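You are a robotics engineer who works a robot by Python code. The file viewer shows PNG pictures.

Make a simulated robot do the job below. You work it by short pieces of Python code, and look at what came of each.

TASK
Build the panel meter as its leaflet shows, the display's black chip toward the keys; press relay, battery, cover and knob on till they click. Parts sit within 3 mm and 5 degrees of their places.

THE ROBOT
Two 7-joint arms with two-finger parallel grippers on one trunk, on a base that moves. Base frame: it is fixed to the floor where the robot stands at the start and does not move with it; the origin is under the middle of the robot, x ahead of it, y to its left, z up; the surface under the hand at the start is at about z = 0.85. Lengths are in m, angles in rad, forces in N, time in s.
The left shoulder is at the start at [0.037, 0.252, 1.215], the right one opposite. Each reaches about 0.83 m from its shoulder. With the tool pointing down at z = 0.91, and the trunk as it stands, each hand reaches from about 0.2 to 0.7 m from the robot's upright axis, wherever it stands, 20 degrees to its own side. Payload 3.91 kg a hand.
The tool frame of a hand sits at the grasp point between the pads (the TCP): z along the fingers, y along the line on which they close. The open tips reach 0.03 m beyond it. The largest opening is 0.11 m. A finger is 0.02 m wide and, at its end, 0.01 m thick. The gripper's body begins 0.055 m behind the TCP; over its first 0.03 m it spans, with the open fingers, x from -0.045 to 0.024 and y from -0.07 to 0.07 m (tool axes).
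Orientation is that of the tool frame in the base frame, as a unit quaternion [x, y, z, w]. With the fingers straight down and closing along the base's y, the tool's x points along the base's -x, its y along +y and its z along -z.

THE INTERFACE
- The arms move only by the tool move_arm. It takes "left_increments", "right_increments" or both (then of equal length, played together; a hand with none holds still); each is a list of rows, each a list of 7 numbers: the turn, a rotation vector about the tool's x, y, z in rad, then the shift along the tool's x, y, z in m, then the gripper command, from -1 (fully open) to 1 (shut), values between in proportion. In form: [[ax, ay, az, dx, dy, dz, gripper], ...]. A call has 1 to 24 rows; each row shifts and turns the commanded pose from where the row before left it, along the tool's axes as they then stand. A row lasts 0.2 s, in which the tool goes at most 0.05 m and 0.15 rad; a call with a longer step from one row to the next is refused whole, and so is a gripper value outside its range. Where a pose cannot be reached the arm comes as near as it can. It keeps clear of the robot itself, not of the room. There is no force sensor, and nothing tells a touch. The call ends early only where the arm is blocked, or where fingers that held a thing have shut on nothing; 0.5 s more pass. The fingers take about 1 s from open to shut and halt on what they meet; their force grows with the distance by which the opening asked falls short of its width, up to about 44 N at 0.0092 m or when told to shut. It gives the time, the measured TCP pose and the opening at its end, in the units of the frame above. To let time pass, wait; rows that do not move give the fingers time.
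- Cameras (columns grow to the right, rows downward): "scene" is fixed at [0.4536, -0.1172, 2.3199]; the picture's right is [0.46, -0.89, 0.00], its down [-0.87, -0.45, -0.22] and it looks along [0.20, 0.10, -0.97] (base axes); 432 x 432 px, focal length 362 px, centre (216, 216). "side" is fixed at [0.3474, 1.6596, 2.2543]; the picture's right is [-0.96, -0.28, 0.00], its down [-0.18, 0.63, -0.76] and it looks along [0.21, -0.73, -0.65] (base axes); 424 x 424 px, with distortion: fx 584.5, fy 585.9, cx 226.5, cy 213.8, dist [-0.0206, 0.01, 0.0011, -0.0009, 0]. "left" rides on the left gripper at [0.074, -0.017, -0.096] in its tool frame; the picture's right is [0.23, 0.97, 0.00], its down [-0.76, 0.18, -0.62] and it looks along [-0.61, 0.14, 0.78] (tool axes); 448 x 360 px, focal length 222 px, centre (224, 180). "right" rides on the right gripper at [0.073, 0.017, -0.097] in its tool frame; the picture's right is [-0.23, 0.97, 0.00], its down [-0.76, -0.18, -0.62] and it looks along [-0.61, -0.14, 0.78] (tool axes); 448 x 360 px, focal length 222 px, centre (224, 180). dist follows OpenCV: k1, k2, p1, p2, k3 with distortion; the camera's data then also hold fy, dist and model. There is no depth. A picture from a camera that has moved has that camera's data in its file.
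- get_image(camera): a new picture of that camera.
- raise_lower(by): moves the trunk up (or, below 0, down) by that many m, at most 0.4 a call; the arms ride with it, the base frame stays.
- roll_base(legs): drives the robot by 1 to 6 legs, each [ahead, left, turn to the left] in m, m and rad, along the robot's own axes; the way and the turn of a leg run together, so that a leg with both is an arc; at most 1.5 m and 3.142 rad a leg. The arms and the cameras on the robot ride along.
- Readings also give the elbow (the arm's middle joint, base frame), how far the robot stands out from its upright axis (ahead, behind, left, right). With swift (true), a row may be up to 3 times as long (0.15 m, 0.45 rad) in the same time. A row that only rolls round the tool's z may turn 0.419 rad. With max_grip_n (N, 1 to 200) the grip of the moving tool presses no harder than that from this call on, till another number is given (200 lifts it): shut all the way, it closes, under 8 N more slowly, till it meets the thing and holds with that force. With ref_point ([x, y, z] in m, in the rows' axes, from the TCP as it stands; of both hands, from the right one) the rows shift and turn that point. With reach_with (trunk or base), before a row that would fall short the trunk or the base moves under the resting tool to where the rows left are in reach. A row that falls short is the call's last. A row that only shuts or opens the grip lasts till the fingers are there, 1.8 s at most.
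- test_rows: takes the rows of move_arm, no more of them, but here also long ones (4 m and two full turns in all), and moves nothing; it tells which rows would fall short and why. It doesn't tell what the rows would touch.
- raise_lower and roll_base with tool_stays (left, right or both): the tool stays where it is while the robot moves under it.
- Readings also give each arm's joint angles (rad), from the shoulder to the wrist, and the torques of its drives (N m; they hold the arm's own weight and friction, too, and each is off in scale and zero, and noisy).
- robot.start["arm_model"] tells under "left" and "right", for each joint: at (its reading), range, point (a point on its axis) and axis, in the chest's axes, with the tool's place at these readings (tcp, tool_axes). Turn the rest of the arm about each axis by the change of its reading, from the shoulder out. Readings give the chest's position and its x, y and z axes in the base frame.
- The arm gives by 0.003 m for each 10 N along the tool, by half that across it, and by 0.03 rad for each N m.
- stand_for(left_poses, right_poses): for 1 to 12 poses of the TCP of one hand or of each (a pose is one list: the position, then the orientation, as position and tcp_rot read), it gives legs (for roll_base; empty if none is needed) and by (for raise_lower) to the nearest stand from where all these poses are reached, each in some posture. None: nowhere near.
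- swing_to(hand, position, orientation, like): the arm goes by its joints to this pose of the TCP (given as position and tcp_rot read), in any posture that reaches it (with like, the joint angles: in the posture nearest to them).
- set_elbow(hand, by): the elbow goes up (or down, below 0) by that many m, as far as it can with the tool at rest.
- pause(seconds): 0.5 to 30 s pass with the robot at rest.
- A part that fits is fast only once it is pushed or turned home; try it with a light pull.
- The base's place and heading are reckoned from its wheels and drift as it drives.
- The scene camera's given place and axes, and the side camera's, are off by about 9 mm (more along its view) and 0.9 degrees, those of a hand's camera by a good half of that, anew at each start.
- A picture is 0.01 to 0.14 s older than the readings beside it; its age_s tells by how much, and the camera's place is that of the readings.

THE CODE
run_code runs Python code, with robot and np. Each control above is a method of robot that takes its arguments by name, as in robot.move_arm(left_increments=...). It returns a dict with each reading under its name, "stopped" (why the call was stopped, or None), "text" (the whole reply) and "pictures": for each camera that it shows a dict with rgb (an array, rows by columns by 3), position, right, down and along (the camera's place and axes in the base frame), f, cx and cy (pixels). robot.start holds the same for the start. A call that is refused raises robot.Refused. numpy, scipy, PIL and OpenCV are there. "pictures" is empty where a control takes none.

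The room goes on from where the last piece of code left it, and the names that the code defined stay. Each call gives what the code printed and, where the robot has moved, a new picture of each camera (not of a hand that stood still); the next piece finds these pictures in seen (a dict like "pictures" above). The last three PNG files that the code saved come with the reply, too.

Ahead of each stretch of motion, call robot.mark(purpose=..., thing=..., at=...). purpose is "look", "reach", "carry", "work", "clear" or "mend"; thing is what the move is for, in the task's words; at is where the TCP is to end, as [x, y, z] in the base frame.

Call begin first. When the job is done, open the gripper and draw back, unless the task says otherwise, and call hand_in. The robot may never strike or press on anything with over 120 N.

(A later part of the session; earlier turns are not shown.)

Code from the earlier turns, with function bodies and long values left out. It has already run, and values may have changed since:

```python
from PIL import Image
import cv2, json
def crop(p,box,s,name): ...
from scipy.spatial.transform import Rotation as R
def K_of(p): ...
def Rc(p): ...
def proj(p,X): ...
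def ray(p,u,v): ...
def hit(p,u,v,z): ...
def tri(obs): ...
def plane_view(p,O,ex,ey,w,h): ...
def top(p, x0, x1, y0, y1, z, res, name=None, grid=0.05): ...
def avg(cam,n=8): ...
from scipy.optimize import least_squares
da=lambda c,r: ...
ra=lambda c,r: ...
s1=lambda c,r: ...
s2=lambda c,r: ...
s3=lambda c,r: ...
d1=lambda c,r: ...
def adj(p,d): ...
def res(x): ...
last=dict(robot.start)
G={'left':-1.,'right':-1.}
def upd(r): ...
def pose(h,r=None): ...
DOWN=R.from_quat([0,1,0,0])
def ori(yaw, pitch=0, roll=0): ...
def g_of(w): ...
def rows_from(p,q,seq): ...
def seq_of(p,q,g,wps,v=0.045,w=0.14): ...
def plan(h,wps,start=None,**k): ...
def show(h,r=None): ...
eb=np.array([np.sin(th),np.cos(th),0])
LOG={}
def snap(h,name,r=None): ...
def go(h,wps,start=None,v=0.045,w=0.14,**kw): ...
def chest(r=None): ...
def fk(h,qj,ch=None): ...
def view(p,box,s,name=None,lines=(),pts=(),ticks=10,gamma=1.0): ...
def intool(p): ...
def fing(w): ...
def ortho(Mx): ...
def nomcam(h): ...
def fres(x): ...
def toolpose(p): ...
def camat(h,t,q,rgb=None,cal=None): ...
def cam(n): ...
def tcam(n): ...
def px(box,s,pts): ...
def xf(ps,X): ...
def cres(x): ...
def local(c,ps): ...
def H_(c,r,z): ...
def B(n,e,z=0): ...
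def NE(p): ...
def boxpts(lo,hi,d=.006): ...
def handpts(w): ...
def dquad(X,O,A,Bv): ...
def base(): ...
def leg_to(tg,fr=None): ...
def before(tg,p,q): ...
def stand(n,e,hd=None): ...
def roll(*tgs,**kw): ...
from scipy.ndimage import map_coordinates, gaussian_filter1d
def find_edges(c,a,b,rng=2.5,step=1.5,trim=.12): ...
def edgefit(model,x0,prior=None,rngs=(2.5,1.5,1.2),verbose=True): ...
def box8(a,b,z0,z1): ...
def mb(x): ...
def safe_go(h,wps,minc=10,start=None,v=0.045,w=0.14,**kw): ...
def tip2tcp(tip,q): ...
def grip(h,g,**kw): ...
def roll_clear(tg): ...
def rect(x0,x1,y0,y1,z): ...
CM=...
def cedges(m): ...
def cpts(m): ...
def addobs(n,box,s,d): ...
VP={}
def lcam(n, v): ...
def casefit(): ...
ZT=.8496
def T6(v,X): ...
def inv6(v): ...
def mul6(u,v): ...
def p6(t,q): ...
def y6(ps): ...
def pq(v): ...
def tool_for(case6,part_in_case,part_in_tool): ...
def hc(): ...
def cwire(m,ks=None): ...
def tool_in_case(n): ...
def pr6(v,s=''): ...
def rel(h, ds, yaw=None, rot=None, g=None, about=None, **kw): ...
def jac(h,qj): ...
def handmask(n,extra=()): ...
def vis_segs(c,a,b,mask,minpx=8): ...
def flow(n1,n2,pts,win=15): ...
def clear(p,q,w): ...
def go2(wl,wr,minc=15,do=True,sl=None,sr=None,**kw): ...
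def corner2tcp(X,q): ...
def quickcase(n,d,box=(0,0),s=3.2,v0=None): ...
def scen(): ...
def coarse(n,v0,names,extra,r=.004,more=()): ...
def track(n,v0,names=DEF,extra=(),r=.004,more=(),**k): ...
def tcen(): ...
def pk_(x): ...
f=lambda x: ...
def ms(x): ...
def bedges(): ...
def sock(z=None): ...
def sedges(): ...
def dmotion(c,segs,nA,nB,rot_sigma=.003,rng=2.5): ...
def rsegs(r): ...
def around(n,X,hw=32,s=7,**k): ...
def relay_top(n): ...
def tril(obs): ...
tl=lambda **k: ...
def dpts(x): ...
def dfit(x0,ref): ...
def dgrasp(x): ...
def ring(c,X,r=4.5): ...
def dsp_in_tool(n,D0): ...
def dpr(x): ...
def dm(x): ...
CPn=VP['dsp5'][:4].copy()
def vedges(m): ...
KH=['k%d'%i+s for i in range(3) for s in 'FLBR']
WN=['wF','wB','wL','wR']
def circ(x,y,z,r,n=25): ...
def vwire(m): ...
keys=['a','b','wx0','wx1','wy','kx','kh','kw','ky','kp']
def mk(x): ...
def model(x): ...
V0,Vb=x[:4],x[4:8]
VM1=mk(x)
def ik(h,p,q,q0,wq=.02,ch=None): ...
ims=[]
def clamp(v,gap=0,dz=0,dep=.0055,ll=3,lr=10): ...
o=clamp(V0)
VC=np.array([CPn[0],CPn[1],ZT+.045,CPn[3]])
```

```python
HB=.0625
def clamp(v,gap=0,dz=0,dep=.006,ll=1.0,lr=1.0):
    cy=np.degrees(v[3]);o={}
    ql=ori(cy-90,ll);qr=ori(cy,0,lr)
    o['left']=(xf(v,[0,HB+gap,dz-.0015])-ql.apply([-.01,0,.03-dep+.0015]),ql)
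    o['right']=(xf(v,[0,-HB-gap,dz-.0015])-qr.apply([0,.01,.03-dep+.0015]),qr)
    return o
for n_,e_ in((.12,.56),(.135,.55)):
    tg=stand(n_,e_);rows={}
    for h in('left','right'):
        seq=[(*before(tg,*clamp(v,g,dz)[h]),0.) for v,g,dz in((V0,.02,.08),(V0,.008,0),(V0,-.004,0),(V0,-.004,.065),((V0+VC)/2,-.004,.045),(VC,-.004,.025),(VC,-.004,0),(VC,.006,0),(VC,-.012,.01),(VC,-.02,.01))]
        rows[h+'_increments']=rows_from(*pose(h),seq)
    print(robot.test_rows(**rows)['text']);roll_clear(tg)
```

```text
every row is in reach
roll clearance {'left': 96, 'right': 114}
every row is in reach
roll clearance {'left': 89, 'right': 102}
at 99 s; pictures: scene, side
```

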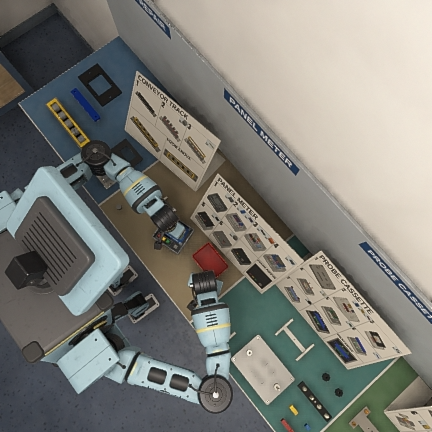

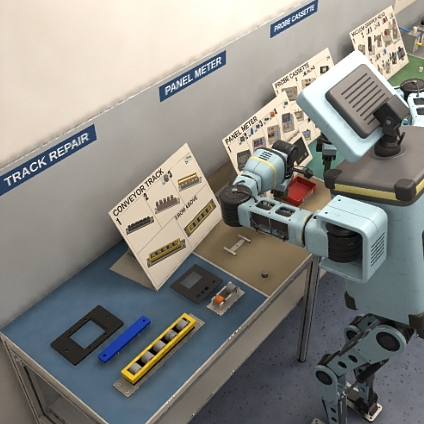

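```python
tg=stand(.13,.555)
assert roll_clear(tg)>40
robot.mark(purpose='reach',thing='cover',at=[float(a) for a in clamp(V0,.008)['left'][0]])
roll(tg);show('left');show('right')
snap('right','cv_r0');snap('left','cv_l0')
v=track('cv_r0',CPn,names=['iF','iL','iR','iB','oF','oL','oR','oB','gR'],r=.006,img='a.png');print(CPn)
```

```text
roll clearance {'left': 92, 'right': 106}
None base [ 0.327   0.4601 -0.396 ] [0.1243 0.5506] err [-0.0069 -0.0019 -0.0002] out [0.464, 0.28, 0.326, 0.602] t 101.4
left [0.697  0.2679 0.9694] ypr [-5.6145 -0.3152 -0.589 ] w 0.076 q [1.716, 0.147, -1.559, 1.662, 1.421, -1.564, 1.806] tau [16.94, -0.1, 9.46, 0.53, -0.16, 0.26, 0.12] elb [0.7722, 0.5685, 1.1616]
right [0.577  0.0569 0.9892] ypr [10.555   0.2387  0.093 ] w 0.0602 q [1.894, 1.1, -1.714, 2.182, -1.634, 1.461, -2.634] tau [12.49, -0.46, 6.94, 0.7, -0.2, 0.02, -0.2] elb [0.3256, -0.1157, 1.2132]
edge res [(25, 0.0, 0.16), (25, 0.19, 0.1), (25, -0.04, 0.16), (18, -0.12, 0.17), (25, -0.09, 0.15), (25, -0.1, 0.38), (20, -0.13, 0.23), (16, -0.07, 0.14), (12, 0.59, 0.61)]
cv_r0 case [0.5904 0.1235 0.8499] [-5.44 -0.05  0.09]
[ 0.5924  0.1239  0.8498 -0.0965]
at 101 s; pictures: scene, right, left, side, a.png
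```

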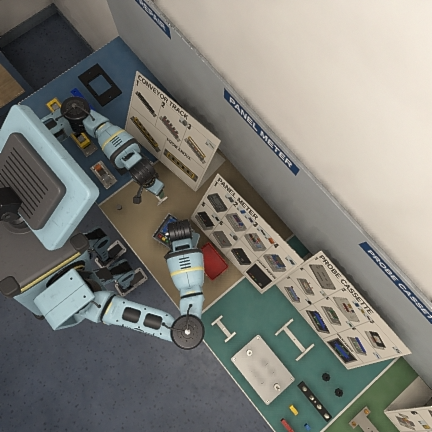

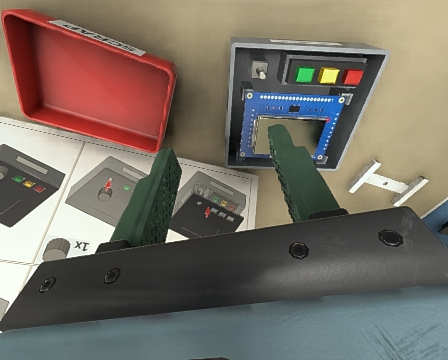

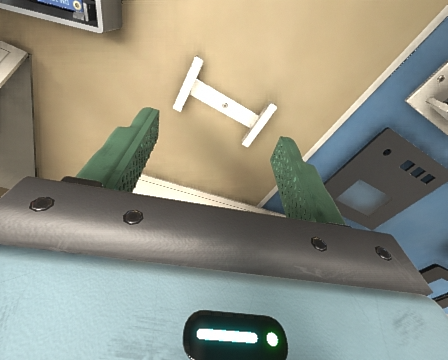

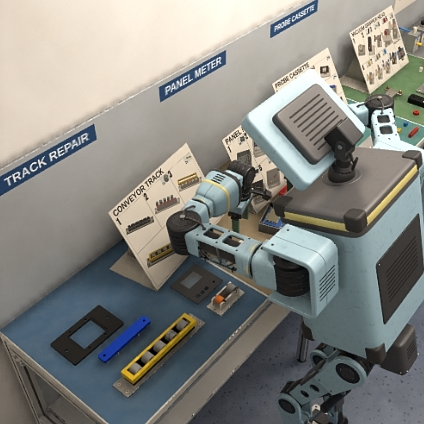

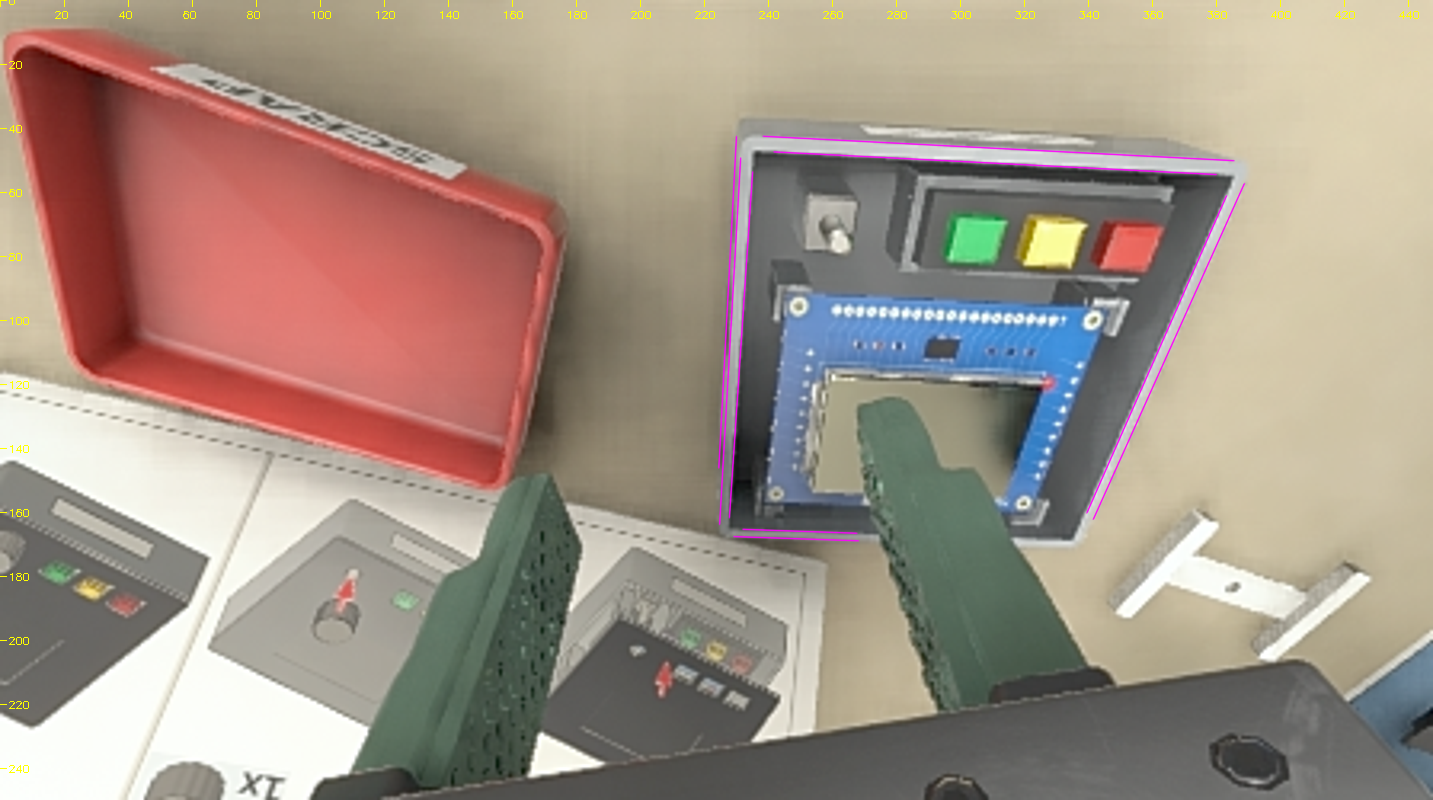

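```python
CPn=np.r_[VP['cv_r0'][:2],ZT,VP['cv_r0'][3]]
VM=dict(VM1);VM.update(a=.0585,b=.063,kx=-.0386,wx0=.0024,wx1=.0416,wy=.0328)
VV={}
def vtrack(n,v0,names=['F','B','L','R']+WN+KH,r=.004,img=None,z0=None,sz=.001,st=.003,extra=(),m=None,rz=(0,),box=(0,0,448,250),s=3.2,verbose=True):
    m=m or VM;z0=v0[2] if z0 is None else z0
    v0=np.r_[v0[:4],0,0];E=vedges(m);mask=handmask(n,extra);c=lcam(n,v0)
    segs=[s_ for k in names for s_ in vis_segs(c,*E[k],mask,minpx=7)]
    if r:
        X=np.vstack([a+np.outer(np.linspace(.1,.9,8),b-a) for a,b in segs])
        g=cv2.GaussianBlur(cv2.cvtColor(LOG[n]['rgb'],cv2.COLOR_RGB2GRAY).astype(np.float32),(0,0),.7);gm=np.sqrt(np.hypot(cv2.Sobel(g,-1,1,0),cv2.Sobel(g,-1,0,1)))
        c=cam(n);best=(-1,None)
        for dx in np.arange(-r,r+1e-6,.0005):
            for dy in np.arange(-r,r+1e-6,.0005):
                for dw in(-.008,0,.008):
                    for dz in rz:
                        v=np.array([v0[0]+dx,v0[1]+dy,v0[2]+dz,v0[3]+dw]);uv=proj(c,xf(v,X))-.5
                        sc_=map_coordinates(gm,[uv[:,1],uv[:,0]],order=1).sum()
                        if sc_>best[0]: best=(sc_,v)
        v0=np.r_[best[1],0,0]
    def model(v):
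        c=lcam(n,v);return [(c,a,b) for a,b in segs]
    v=edgefit(model,v0,lambda v:[(v[2]-z0)/sz,v[4]/st,v[5]/st],rngs=(2,1.5,1.2),verbose=verbose);VV[n]=v
    if img: view(lcam(n,v),box,s,img,[np.array(s_) for s_ in segs]+[circ(CM['kx'],CM['ky'],0,.0043)],ticks=20,gamma=.55)
    print(n,'cover',v[:3],np.degrees(v[3:]).round(2));return v
v=vtrack('cv_l0',V0,img='a.png',box=(300,100,448,250),s=7);print(V0)
V1=np.r_[(v[:2]+V0[:2]+[-.002,-.0004])/2,ZT+.0072,(v[3]+V0[3])/2]
o=clamp(V1,.010,.035)
pl,ql=pose('left');pr,qr=pose('right')
wl=[(o['left'][0]+[0,0,.045]-eb*.02,o['left'][1],g_of(.06),14),(o['left'][0],None,None,3)]
mid=o['right'][0]+[0,0,.04]-eb*.07
wr=[(mid,o['right'][1],1.,14),(o['right'][0],None,None,3)]
sl=seq_of(pl,ql,0,wl);sr=seq_of(pr,qr,0,wr)
from scipy.spatial import cKDTree
def handgap(a,b,wl_=.07,wr_=.0):
    A=a[1].apply(np.vstack([v for k,v in handpts(wl_).items() if k!='env']))+a[0];B_=b[1].apply(np.vstack([v for k,v in handpts(wr_).items() if k!='env']))+b[0]
    return round(1000*cKDTree(A).query(B_)[0].min())
print([handgap(a,b) for a,b in zip(sl,sr)])
go2(wl,wr,do=False)
```

```text
edge res [(25, -0.02, 0.24), (25, -0.18, 0.13), (25, -0.01, 0.08), (16, 0.02, 0.07), (3, 0.31, 0.52), (7, 0.02, 0.05), (4, 0.12, 0.11), (5, -0.06, 0.08), (4, 0.07, 0.21), (5, 0.03, 0.1), (3, 0.02, 0.0), (5, 0.03, 0.04), (3, 0.06, 0.17), (5, 0.06, 0.05), (3, 0.11, 0.04), (5, 0.15, 0.04), (3, 0.27, 0.16), (5, -0.04, 0.04)]
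cv_l0 cover [0.785  0.4774 0.8564] [-22.22   0.02  -0.09]
[ 0.787   0.4787  0.8567 -0.3943]
[100, 96, 96, 93, 88, 85, 86, 91, 94, 96, 98, 100, 102, 103, 87, 70, 53]
left 17 rows, clearance 54
right 17 rows, clearance 90
every row is in reach
at 101 s; pictures: scene, side, a.png
```

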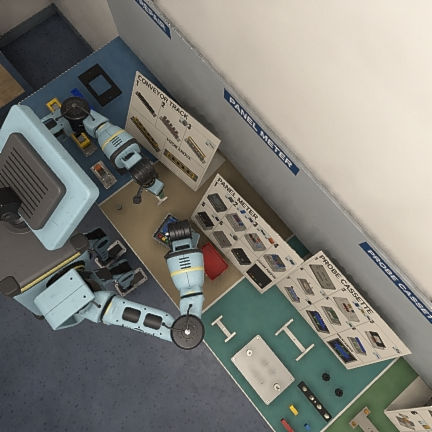

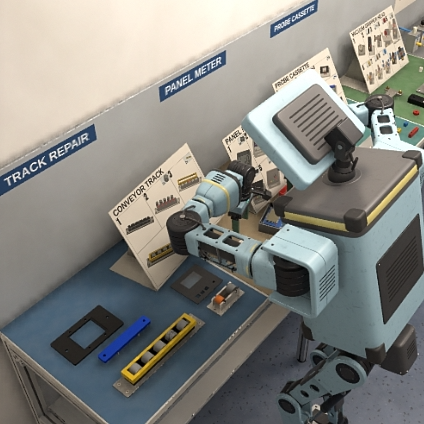

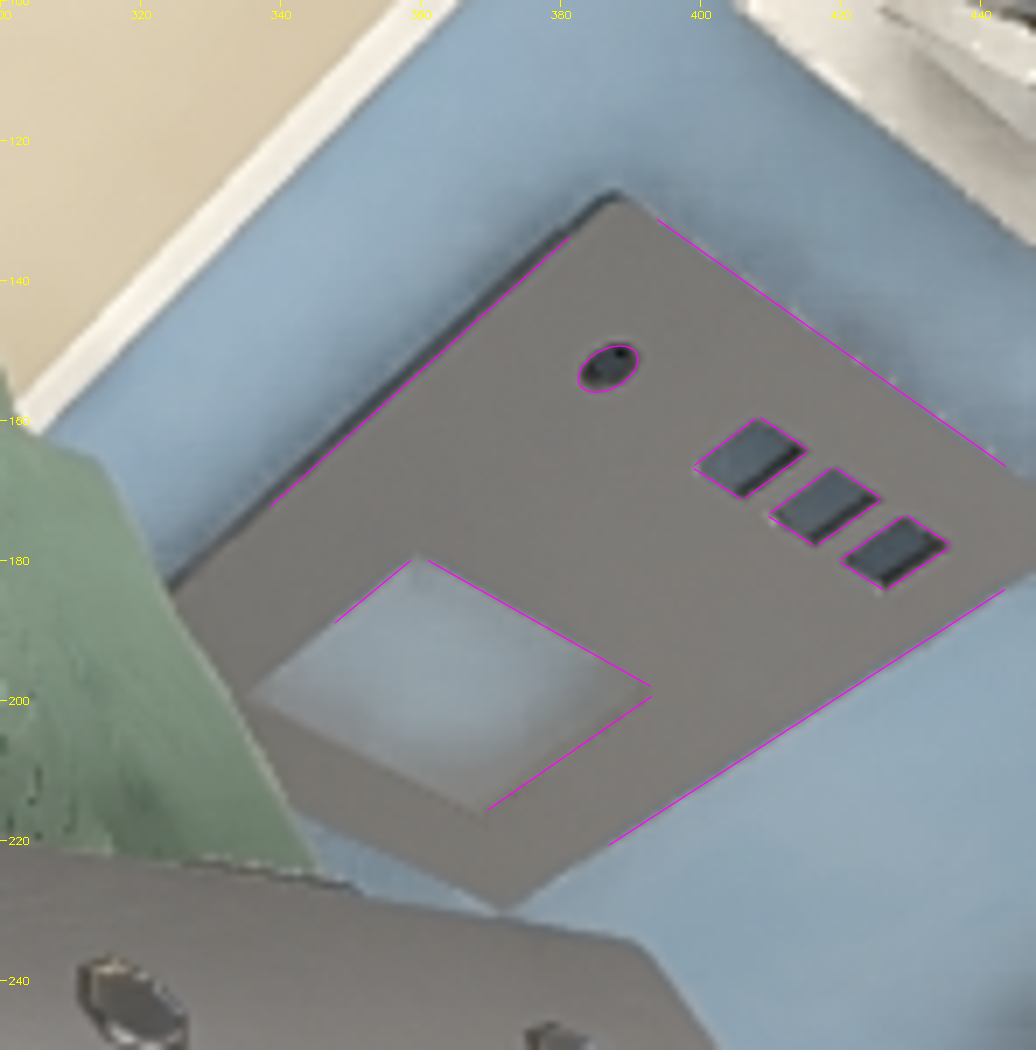

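```python
robot.mark(purpose='reach',thing='cover',at=[float(a) for a in clamp(V1)['left'][0]])
go2(wl,wr)
snap('left','cv_l1');snap('right','cv_r1')
vl=vtrack('cv_l1',V1,img='a.png');vr=vtrack('cv_r1',V1,img='b.png');print(V1,last['chest position'])
```

```text
left 17 rows, clearance 54
right 17 rows, clearance 90
every row is in reach
stopped None t 105.2
left [0.8169 0.5555 0.9148] ypr [-112.3375    1.1428   -0.3523] w 0.0595 q [1.663, 1.016, -1.663, 2.009, 1.37, -1.36, -0.552] tau [13.25, 2.42, 8.77, 1.01, -0.22, 0.27, 0.15] elb [0.743, 0.8496, 1.1699]
 err [ 0.2792  0.9633 -0.8216]
right [0.7545 0.4011 0.9165] ypr [-22.5961   0.135    1.0782] w 0.0008 q [1.696, -0.082, -1.7, 1.386, -1.719, 1.407, -1.653] tau [17.7, -2.24, 7.58, 2.1, -0.17, -0.09, -0.17] elb [0.5894, 0.1451, 1.1571]
 err [ 1.1076 -0.0722  0.8784]
edge res [(25, 0.09, 0.12), (10, -0.18, 0.16), (10, 0.16, 0.07), (20, -0.12, 0.2), (5, -0.02, 0.12)]
cv_l1 cover [0.7844 0.4782 0.8574] [-21.93   0.02   0.02]
edge res [(25, -0.38, 0.32), (24, 0.51, 0.24), (25, -0.11, 0.14), (25, -0.2, 0.32), (25, -0.01, 0.13), (25, -0.65, 0.13), (23, 0.04, 0.16), (20, -0.08, 0.15), (11, 0.05, 0.1), (10, -0.42, 0.17), (11, -0.48, 0.09), (10, -0.25, 0.14), (12, -0.1, 0.09), (11, -0.16, 0.14), (11, -0.31, 0.09), (10, -0.34, 0.2), (12, -0.22, 0.19), (11, -0.09, 0.07), (11, -0.12, 0.13), (11, -0.45, 0.2)]
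cv_r1 cover [0.7835 0.4773 0.857 ] [-22.5   -0.01   0.29]
[ 0.785   0.4779  0.8568 -0.391 ] [0.3455, 0.4536, 1.2223]
at 105 s; pictures: scene, right, left, side, a.png, b.png
```

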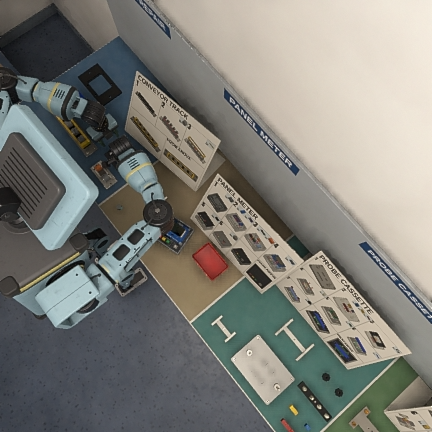

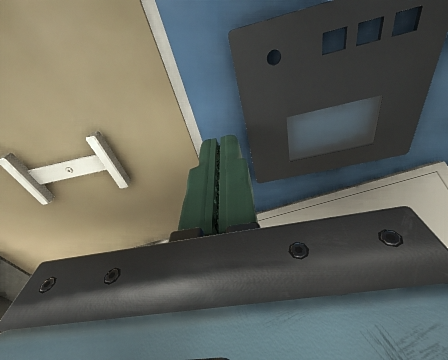

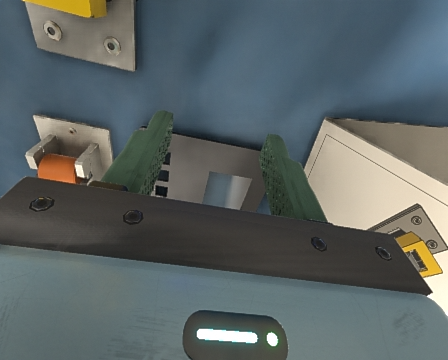

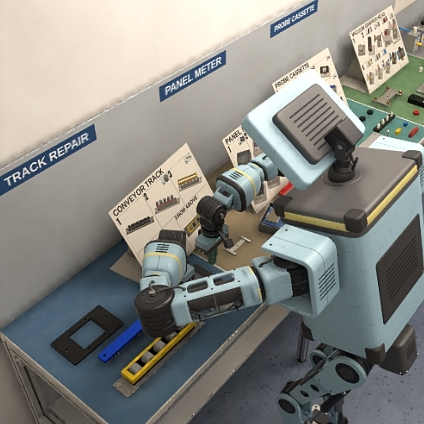

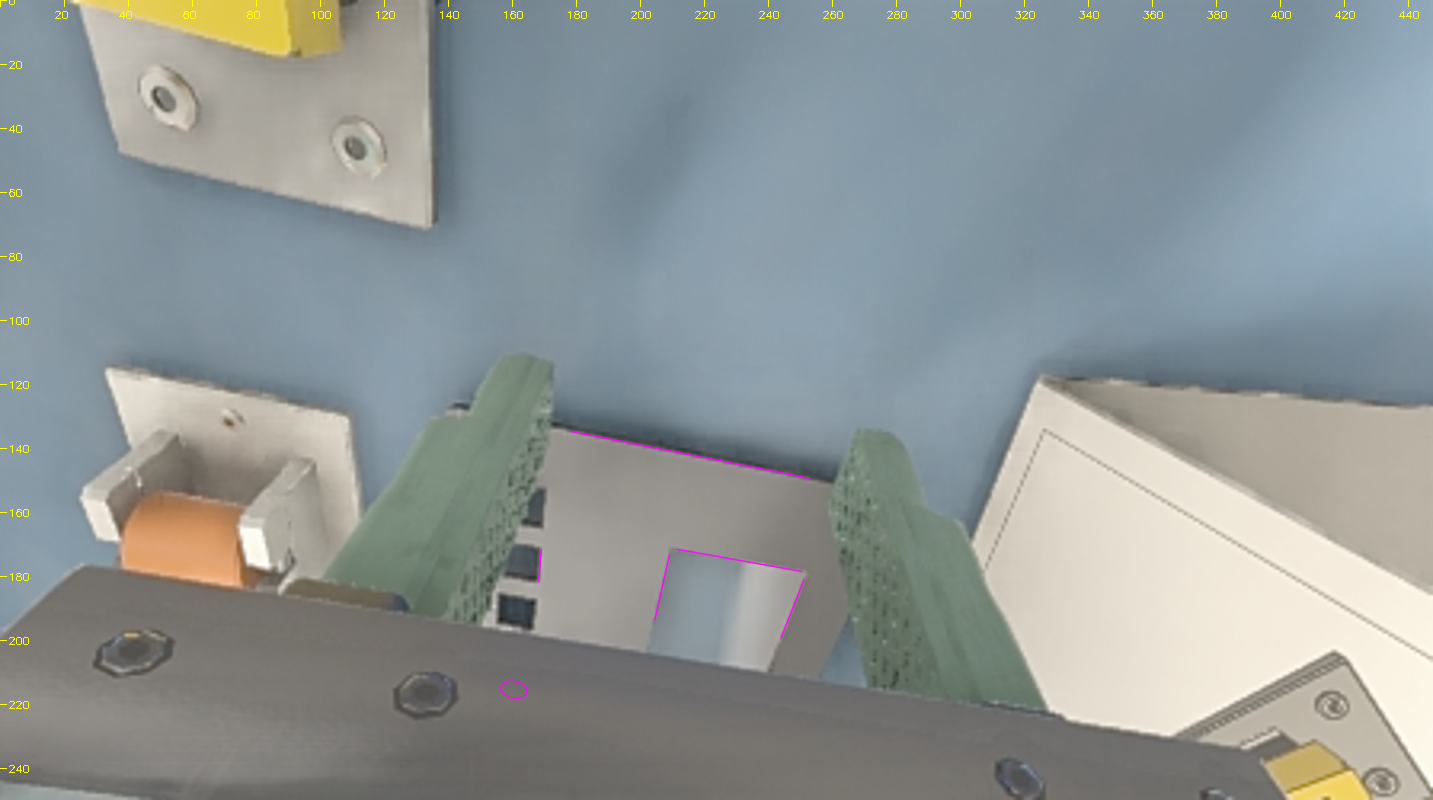

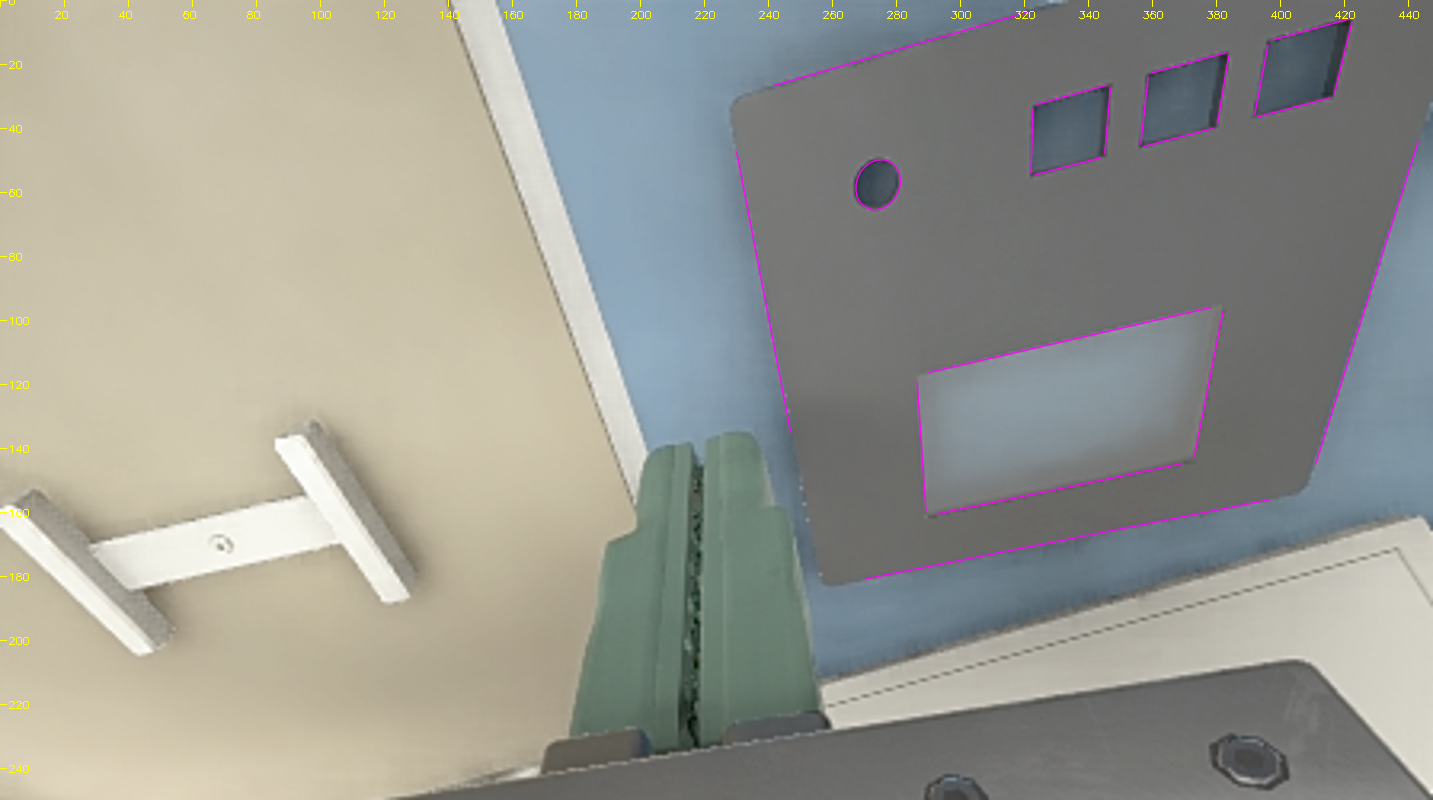

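```python
n='cv_r1';E=vedges(VM);mask=handmask(n);c=lcam(n,vr);FR=[]
for k in ['F','B','L','R']+WN+KH:
    a,b=E[k]
    for sa,sb in vis_segs(c,a,b,mask,minpx=7): L=np.linalg.norm(b-a);FR.append((k,np.linalg.norm(sa-a)/L,np.linalg.norm(sb-a)/L))
def mk(x):
    m=dict(VM);m.update(zip(keys,x[6:]));return m
def model(x):
    E=vedges(mk(x));c=lcam(n,x[:6]);return [(c,E[k][0]+f0*(E[k][1]-E[k][0]),E[k][0]+f1*(E[k][1]-E[k][0])) for k,f0,f1 in FR]
x=edgefit(model,np.r_[vr,[VM[k] for k in keys]],lambda x:[(x[2]-.857)/.002,x[4]/.005,x[5]/.005,(x[-1]-.02)/.00003],rngs=(1.5,1.2));print(x[:3],np.degrees(x[3:6]),{k:round(float(v)*1000,2) for k,v in mk(x).items()})
c=lcam(n,x[:6])
print('strip',[(hit(c,u/3.2,v/3.2,ZT-x[2])*1000).round(1) for u,v in((455,0),(500,0),(600,400),(633,400))])
for h,n_ in(('left','cv_l1'),('right','cv_r1')):
    p,q=toolpose(LOG[n_]);print(h,'tool in cover',R.from_euler('z',-VV[n_][3]).apply(p-VV[n_][:3])*1000,'cmd',R.from_euler('z',-V1[3]).apply(o[h][0]-V1[:3])*1000)
view(c,(310,0,440,65),10,'a.png',[rect(VM['kx']-VM['kh'],VM['kx']+VM['kh'],.038-VM['kw'],.038+VM['kw'],-.0025)],gamma=.45)
view(c,(130,0,300,180),6,'b.png',gamma=.6)
```

```text
edge res [(25, 0.03, 0.34), (23, 0.01, 0.28), (25, -0.1, 0.13), (25, -0.1, 0.3), (25, 0.0, 0.11), (25, 0.0, 0.11), (22, 0.1, 0.15), (20, 0.1, 0.14), (12, 0.0, 0.1), (10, -0.06, 0.16), (11, -0.07, 0.09), (10, -0.05, 0.14), (12, -0.0, 0.1), (11, 0.04, 0.13), (11, -0.02, 0.09), (10, 0.01, 0.19), (13, 0.0, 0.18), (12, 0.02, 0.08), (12, 0.09, 0.11), (11, 0.05, 0.21)]
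[0.7846 0.4769 0.8573] [-22.3221  -0.1479   0.0018] {'a': 59.11, 'b': 62.95, 'wx0': 2.11, 'wx1': 40.81, 'wy': 32.78, 'kx': -38.83, 'kh': 5.96, 'kw': 6.95, 'ky': -1.92, 'kp': 20.0, 't': 2.4}
strip [array([ -83.9, -105.8,   -7.7]), array([-82. , -98.2,  -7.7]), array([  -6.8, -106.3,   -7.7]), array([ -4.9, -98.6,  -7.7])]
left tool in cover [ 1.5133 83.883  57.133 ] cmd [-0.     82.9435 58.8216]
right tool in cover [  1.8629 -81.341   59.456 ] cmd [  0.     -82.9435  58.8216]
at 105 s; pictures: a.png, b.png
```

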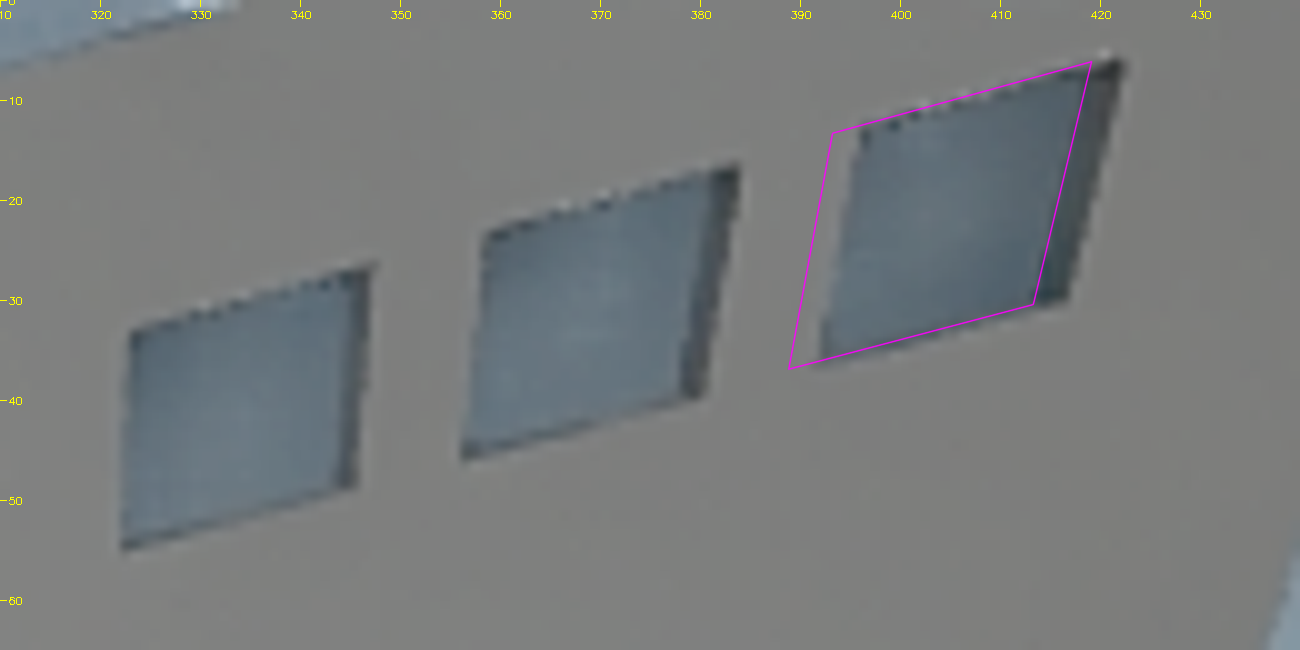

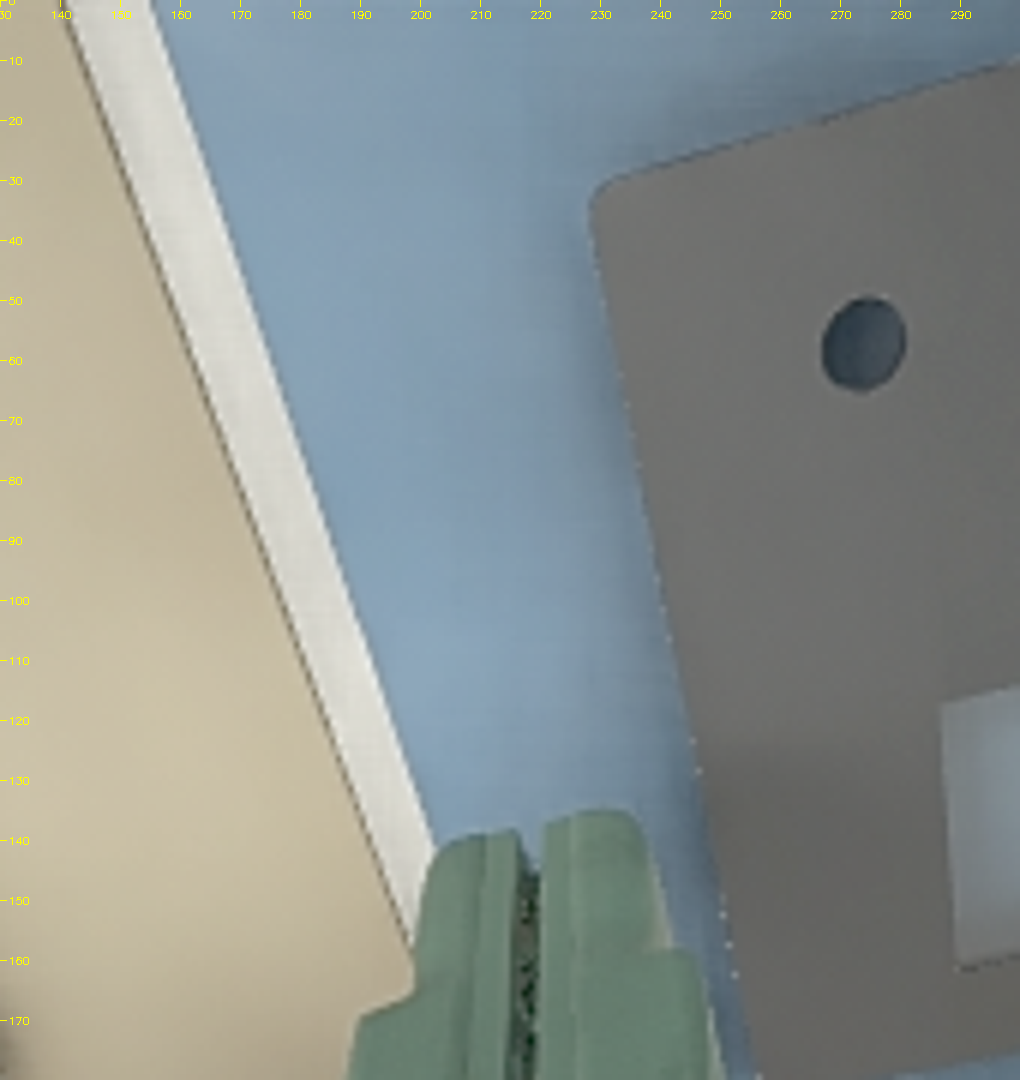

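```python
VM.update({k:float(v)*.994 for k,v in mk(x).items()});VM['t']=.0026
I0=(np.zeros(3),R.identity())
def cmul(a,b): return (a[0]+a[1].apply(b[0]),a[1]*b[1])
def cinv(a): return (-a[1].inv().apply(a[0]),a[1].inv())
CUM={'left':cmul(cinv((pl,ql)),o['left']),'right':cmul(cinv((pr,qr)),o['right'])}
HIST={'left':[(I0,toolpose(LOG['cv_l0']),None),(CUM['left'],toolpose(LOG['cv_l1']),None)],'right':[(I0,toolpose(LOG['cv_r0']),None),(CUM['right'],toolpose(LOG['cv_r1']),None)]}
def cmd(h,verbose=False):
    p0,q0=HIST[h][0][1]
    def f(x):
        T=(p0+x[:3],R.from_rotvec(x[3:])*q0);r=[]
        for C,(p,q),ax in HIST[h]:
            P_,Q_=cmul(T,C);d=p-P_;e=(q*Q_.inv()).as_rotvec()
            if ax is not None: d=d-ax*(ax@d);u=np.cross(ax,[0,0,1]);e=e-u*(u@e)
            r+=[*d/.0007,*e/.004]
        return np.array(r)
    s=least_squares(f,np.zeros(6),x_scale=1e-3)
    if verbose: print(s.fun.reshape(-1,6).round(1))
    return cmul((p0+s.x[:3],R.from_rotvec(s.x[3:])*q0),CUM[h])
NS=[1]
def move2(seqs,start,sq=None,test=True):
    rows={h:rows_from(*start[h],[(a,b,G[h]) for a,b in seqs[h]]) for h in seqs}
    kw={h+'_increments':rows[h] for h in rows}
    cl=min(min(clear(a,b,max(.004,last[h+'_gripper_width'])).values()) for h in seqs for a,b in seqs[h])
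    t=robot.test_rows(**kw)['text'] if test else 'every row';print('clearance',cl,t)
    assert cl>15 and 'every row' in t
    r=upd(robot.move_arm(**kw));print('stopped',r['stopped'],'t',r['t'],'chest',r['chest position']);NS[0]+=1
    for h in('left','right'):
        n='cv_%s%d'%(h[0],NS[0]);snap(h,n)
        if h in seqs:
            CUM[h]=cmul(CUM[h],cmul(cinv(start[h]),seqs[h][-1]));HIST[h].append((CUM[h],toolpose(LOG[n]),sq))
        show(h);c=cmd(h);m=toolpose(LOG[n]);Q=R.from_euler('z',-YAW[0]);print('  ',n,'meas-cmd mm',Q.apply(m[0]-c[0])*1000,'deg',np.degrees(Q.apply((m[1]*c[1].inv()).as_rotvec())))
YAW=[np.radians(-22.3)]
def rel2(dl,dr,sq=True):
    Q=R.from_euler('z',YAW[0]);st={h:cmd(h) for h in('left','right')}
    seqs={h:[(st[h][0]+Q.apply(c/1000),st[h][1]) for c in np.cumsum(np.array(d,float),0)] for h,d in(('left',dl),('right',dr))}
    move2(seqs,st,Q.apply([0,1,0]) if sq else None)
for h in('left','right'):
    c=cmd(h,True);print(h,c[0],(c[1]*DOWN.inv()).as_euler('ZXY',degrees=True))
robot.mark(purpose='reach',thing='cover',at=[float(a) for a in clamp(V1)['left'][0]])
rel2([(-1,-5,-20),(-.4,-2.5,-10),(0,-1,-4),(0,-2.3,0),(0,-1.5,0),(0,-1.5,0)],[(-1,3,-21),(-.5,2,-10.3),(0,1,-4),(0,2.3,0),(0,1.5,0),(0,1.5,0)])
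vl=vtrack('cv_l2',V1,img='a.png',r=.003);vr=vtrack('cv_r2',V1,img='b.png',r=.003)
```

```text
[[-0.6 -1.1  0.3  0.1 -0.7 -0.1]
 [ 0.6  1.1 -0.3  0.   0.7  0.3]]
left [0.8167 0.5546 0.9147] [-112.4619   -0.1817   -1.1002]
[[ 0.3 -0.1 -0.  -0.3  0.2  0. ]
 [-0.3  0.1  0.   0.2 -0.3 -0.7]]
right [0.7543 0.4014 0.9164] [-22.4213   1.0346  -0.0011]
clearance 43 every row is in reach
stopped None t 106.6 chest [0.3454, 0.4542, 1.2204]
left [0.811  0.5453 0.8814] ypr [-112.3351    0.8574   -0.161 ] w 0.0595 q [1.637, 0.963, -1.726, 1.976, 1.312, -1.297, -0.511] tau [13.6, -1.29, 9.45, 2.69, 0.61, 1.63, 0.11] elb [0.7478, 0.8355, 1.1591]
   cv_l2 meas-cmd mm [-0.1367  3.8578 -0.1731] deg [0.282  0.0262 0.1027]
right [0.7559 0.4096 0.8818] ypr [-22.7318   0.0666   0.8319] w 0.0002 q [1.646, -0.12, -1.74, 1.311, -1.758, 1.365, -1.672] tau [17.36, -5.22, 8.2, 2.71, -0.05, -1.27, -0.26] elb [0.5869, 0.155, 1.1367]
   cv_r2 meas-cmd mm [ 0.184  -3.2279  0.231 ] deg [-0.2306 -0.0044 -0.1589]
edge res [(1, 0.0, 0.0), None]
cv_l2 cover [0.9172 0.4309 0.8568] [-20.55   0.    -0.  ]
edge res [(25, 0.0, 0.4), (25, -0.07, 0.34), (12, 0.11, 0.56), (25, -0.07, 0.16), (25, 0.02, 0.11), (16, 0.19, 0.74), (23, -0.06, 0.35), (21, 0.11, 0.27), (15, 0.01, 0.12), (13, -0.04, 0.14), (14, -0.14, 0.08), (12, -0.09, 0.17), (15, 0.05, 0.14), (14, -0.04, 0.12), (14, 0.06, 0.08), (13, -0.06, 0.18), (8, 0.02, 0.1), (12, 0.12, 0.06), (14, 0.1, 0.1)]
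cv_r2 cover [0.7839 0.4767 0.8583] [-22.44   0.    -0.12]
at 107 s; pictures: scene, right, left, side, a.png, b.png
```

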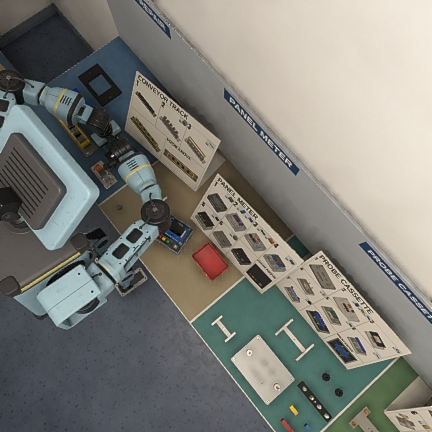

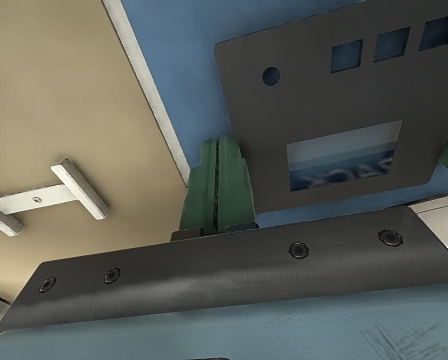

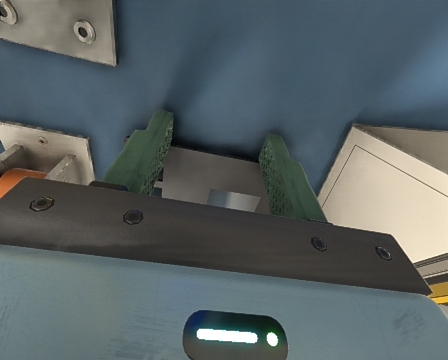

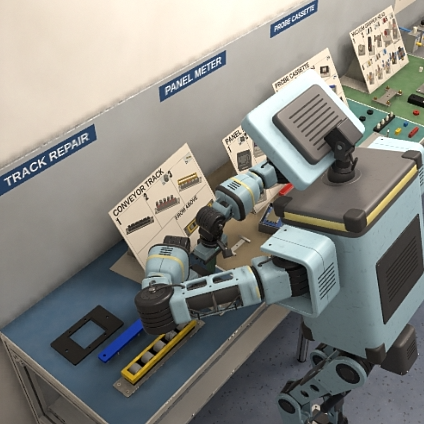

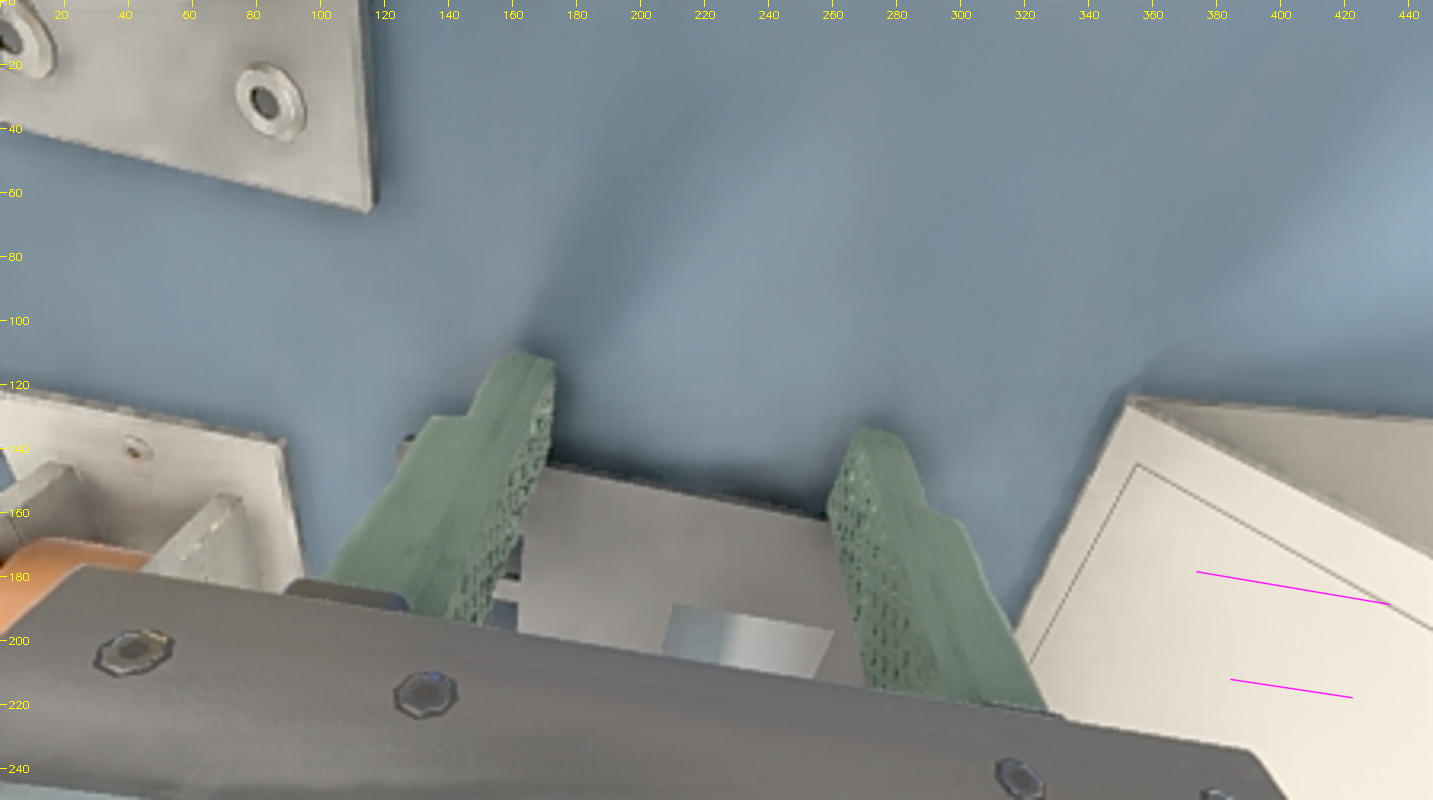

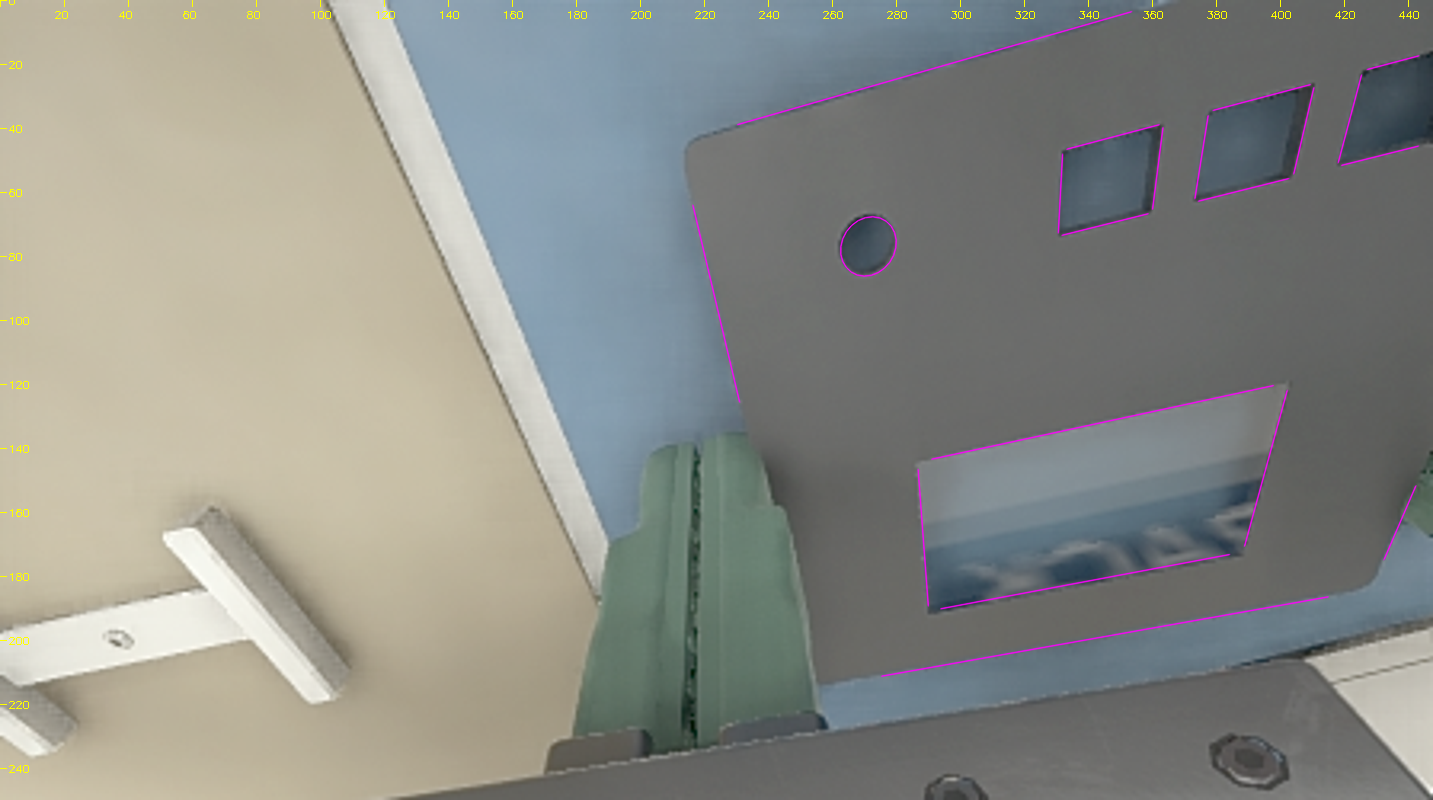

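```python
robot.mark(purpose='carry',thing='cover',at=[float(a) for a in clamp(np.r_[CPn[:2],ZT+.045,CPn[3]])['left'][0]])
rel2([(0,-1.7,0),(0,0,2),(0,0,5),(0,0,8),(0,0,5)],[(0,1.7,0),(0,0,2),(0,0,5),(0,0,8),(0,0,5)])
def cov_in_tool(n):
    c=lcam(n,VV[n]);t=tcam(n);Q=R.from_matrix(Rc(c).T@Rc(t));return cinv((c['position']-Q.apply(t['position']),Q))
def vpose(T): return np.r_[T[0],T[1].as_euler('ZXY')[0]]
def pT(T): return (T[0]*1000).round(1),T[1].as_euler('ZXY',degrees=True).round(2)
CT=cov_in_tool('cv_r2');print('tool in cover',pT(cinv(CT)))
vr=vtrack('cv_r3',vpose(cmul(toolpose(LOG['cv_r3']),CT)),img='b.png',r=.001,st=.01);print('tool in cover',pT(cinv(cov_in_tool('cv_r3'))))
Image.fromarray(np.vstack([view(cam(n),(100,100,340,220),5,None,gamma=.55) for n in('cv_l2','cv_l3')])).save('a.png')
```

```text
clearance 44 every row is in reach
stopped None t 107.8 chest [0.3457, 0.454, 1.2204]
left [0.8112 0.5443 0.9012] ypr [-112.2712    0.5398   -0.2242] w 0.0595 q [1.667, 0.972, -1.703, 2.002, 1.34, -1.34, -0.503] tau [13.48, -1.72, 10.25, 3.9, 0.98, 2.27, 0.12] elb [0.7507, 0.8373, 1.1641]
   cv_l3 meas-cmd mm [ 0.8625  4.2389 -0.3262] deg [0.6807 0.0284 0.1368]
right [0.757  0.4092 0.8997] ypr [-22.597    0.1798   0.2695] w 0.0001 q [1.677, -0.119, -1.719, 1.33, -1.735, 1.398, -1.662] tau [18.06, -6.55, 10.6, 2.45, 0.18, -1.99, -0.13] elb [0.5881, 0.1561, 1.1441]
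   cv_r3 meas-cmd mm [ 0.5577 -4.1332 -1.3491] deg [-0.6755 -0.0798 -0.1445]
tool in cover (array([  0.6, -72.8,  23.3]), array([ -0.19,   0.87, 179.88]))
edge res [(25, 0.21, 0.32), (21, -0.18, 0.41), (12, 0.17, 0.53), (25, -0.13, 0.09), (25, -0.08, 0.12), (23, 0.56, 0.56), (24, 0.0, 0.33), (21, 0.17, 0.34), (15, -0.07, 0.13), (13, -0.02, 0.14), (14, 0.06, 0.07), (12, -0.1, 0.14), (16, -0.05, 0.18), (14, -0.06, 0.12), (15, 0.0, 0.1), (13, -0.06, 0.16), (8, -0.16, 0.18), (12, -0.06, 0.14), (14, 0.14, 0.19)]
cv_r3 cover [0.7839 0.4764 0.8762] [-22.27  -0.1    0.08]
tool in cover (array([  0.6, -72.1,  23.1]), array([ -0.39,   0.19, 179.93]))
at 108 s; pictures: scene, right, left, side, b.png, a.png
```

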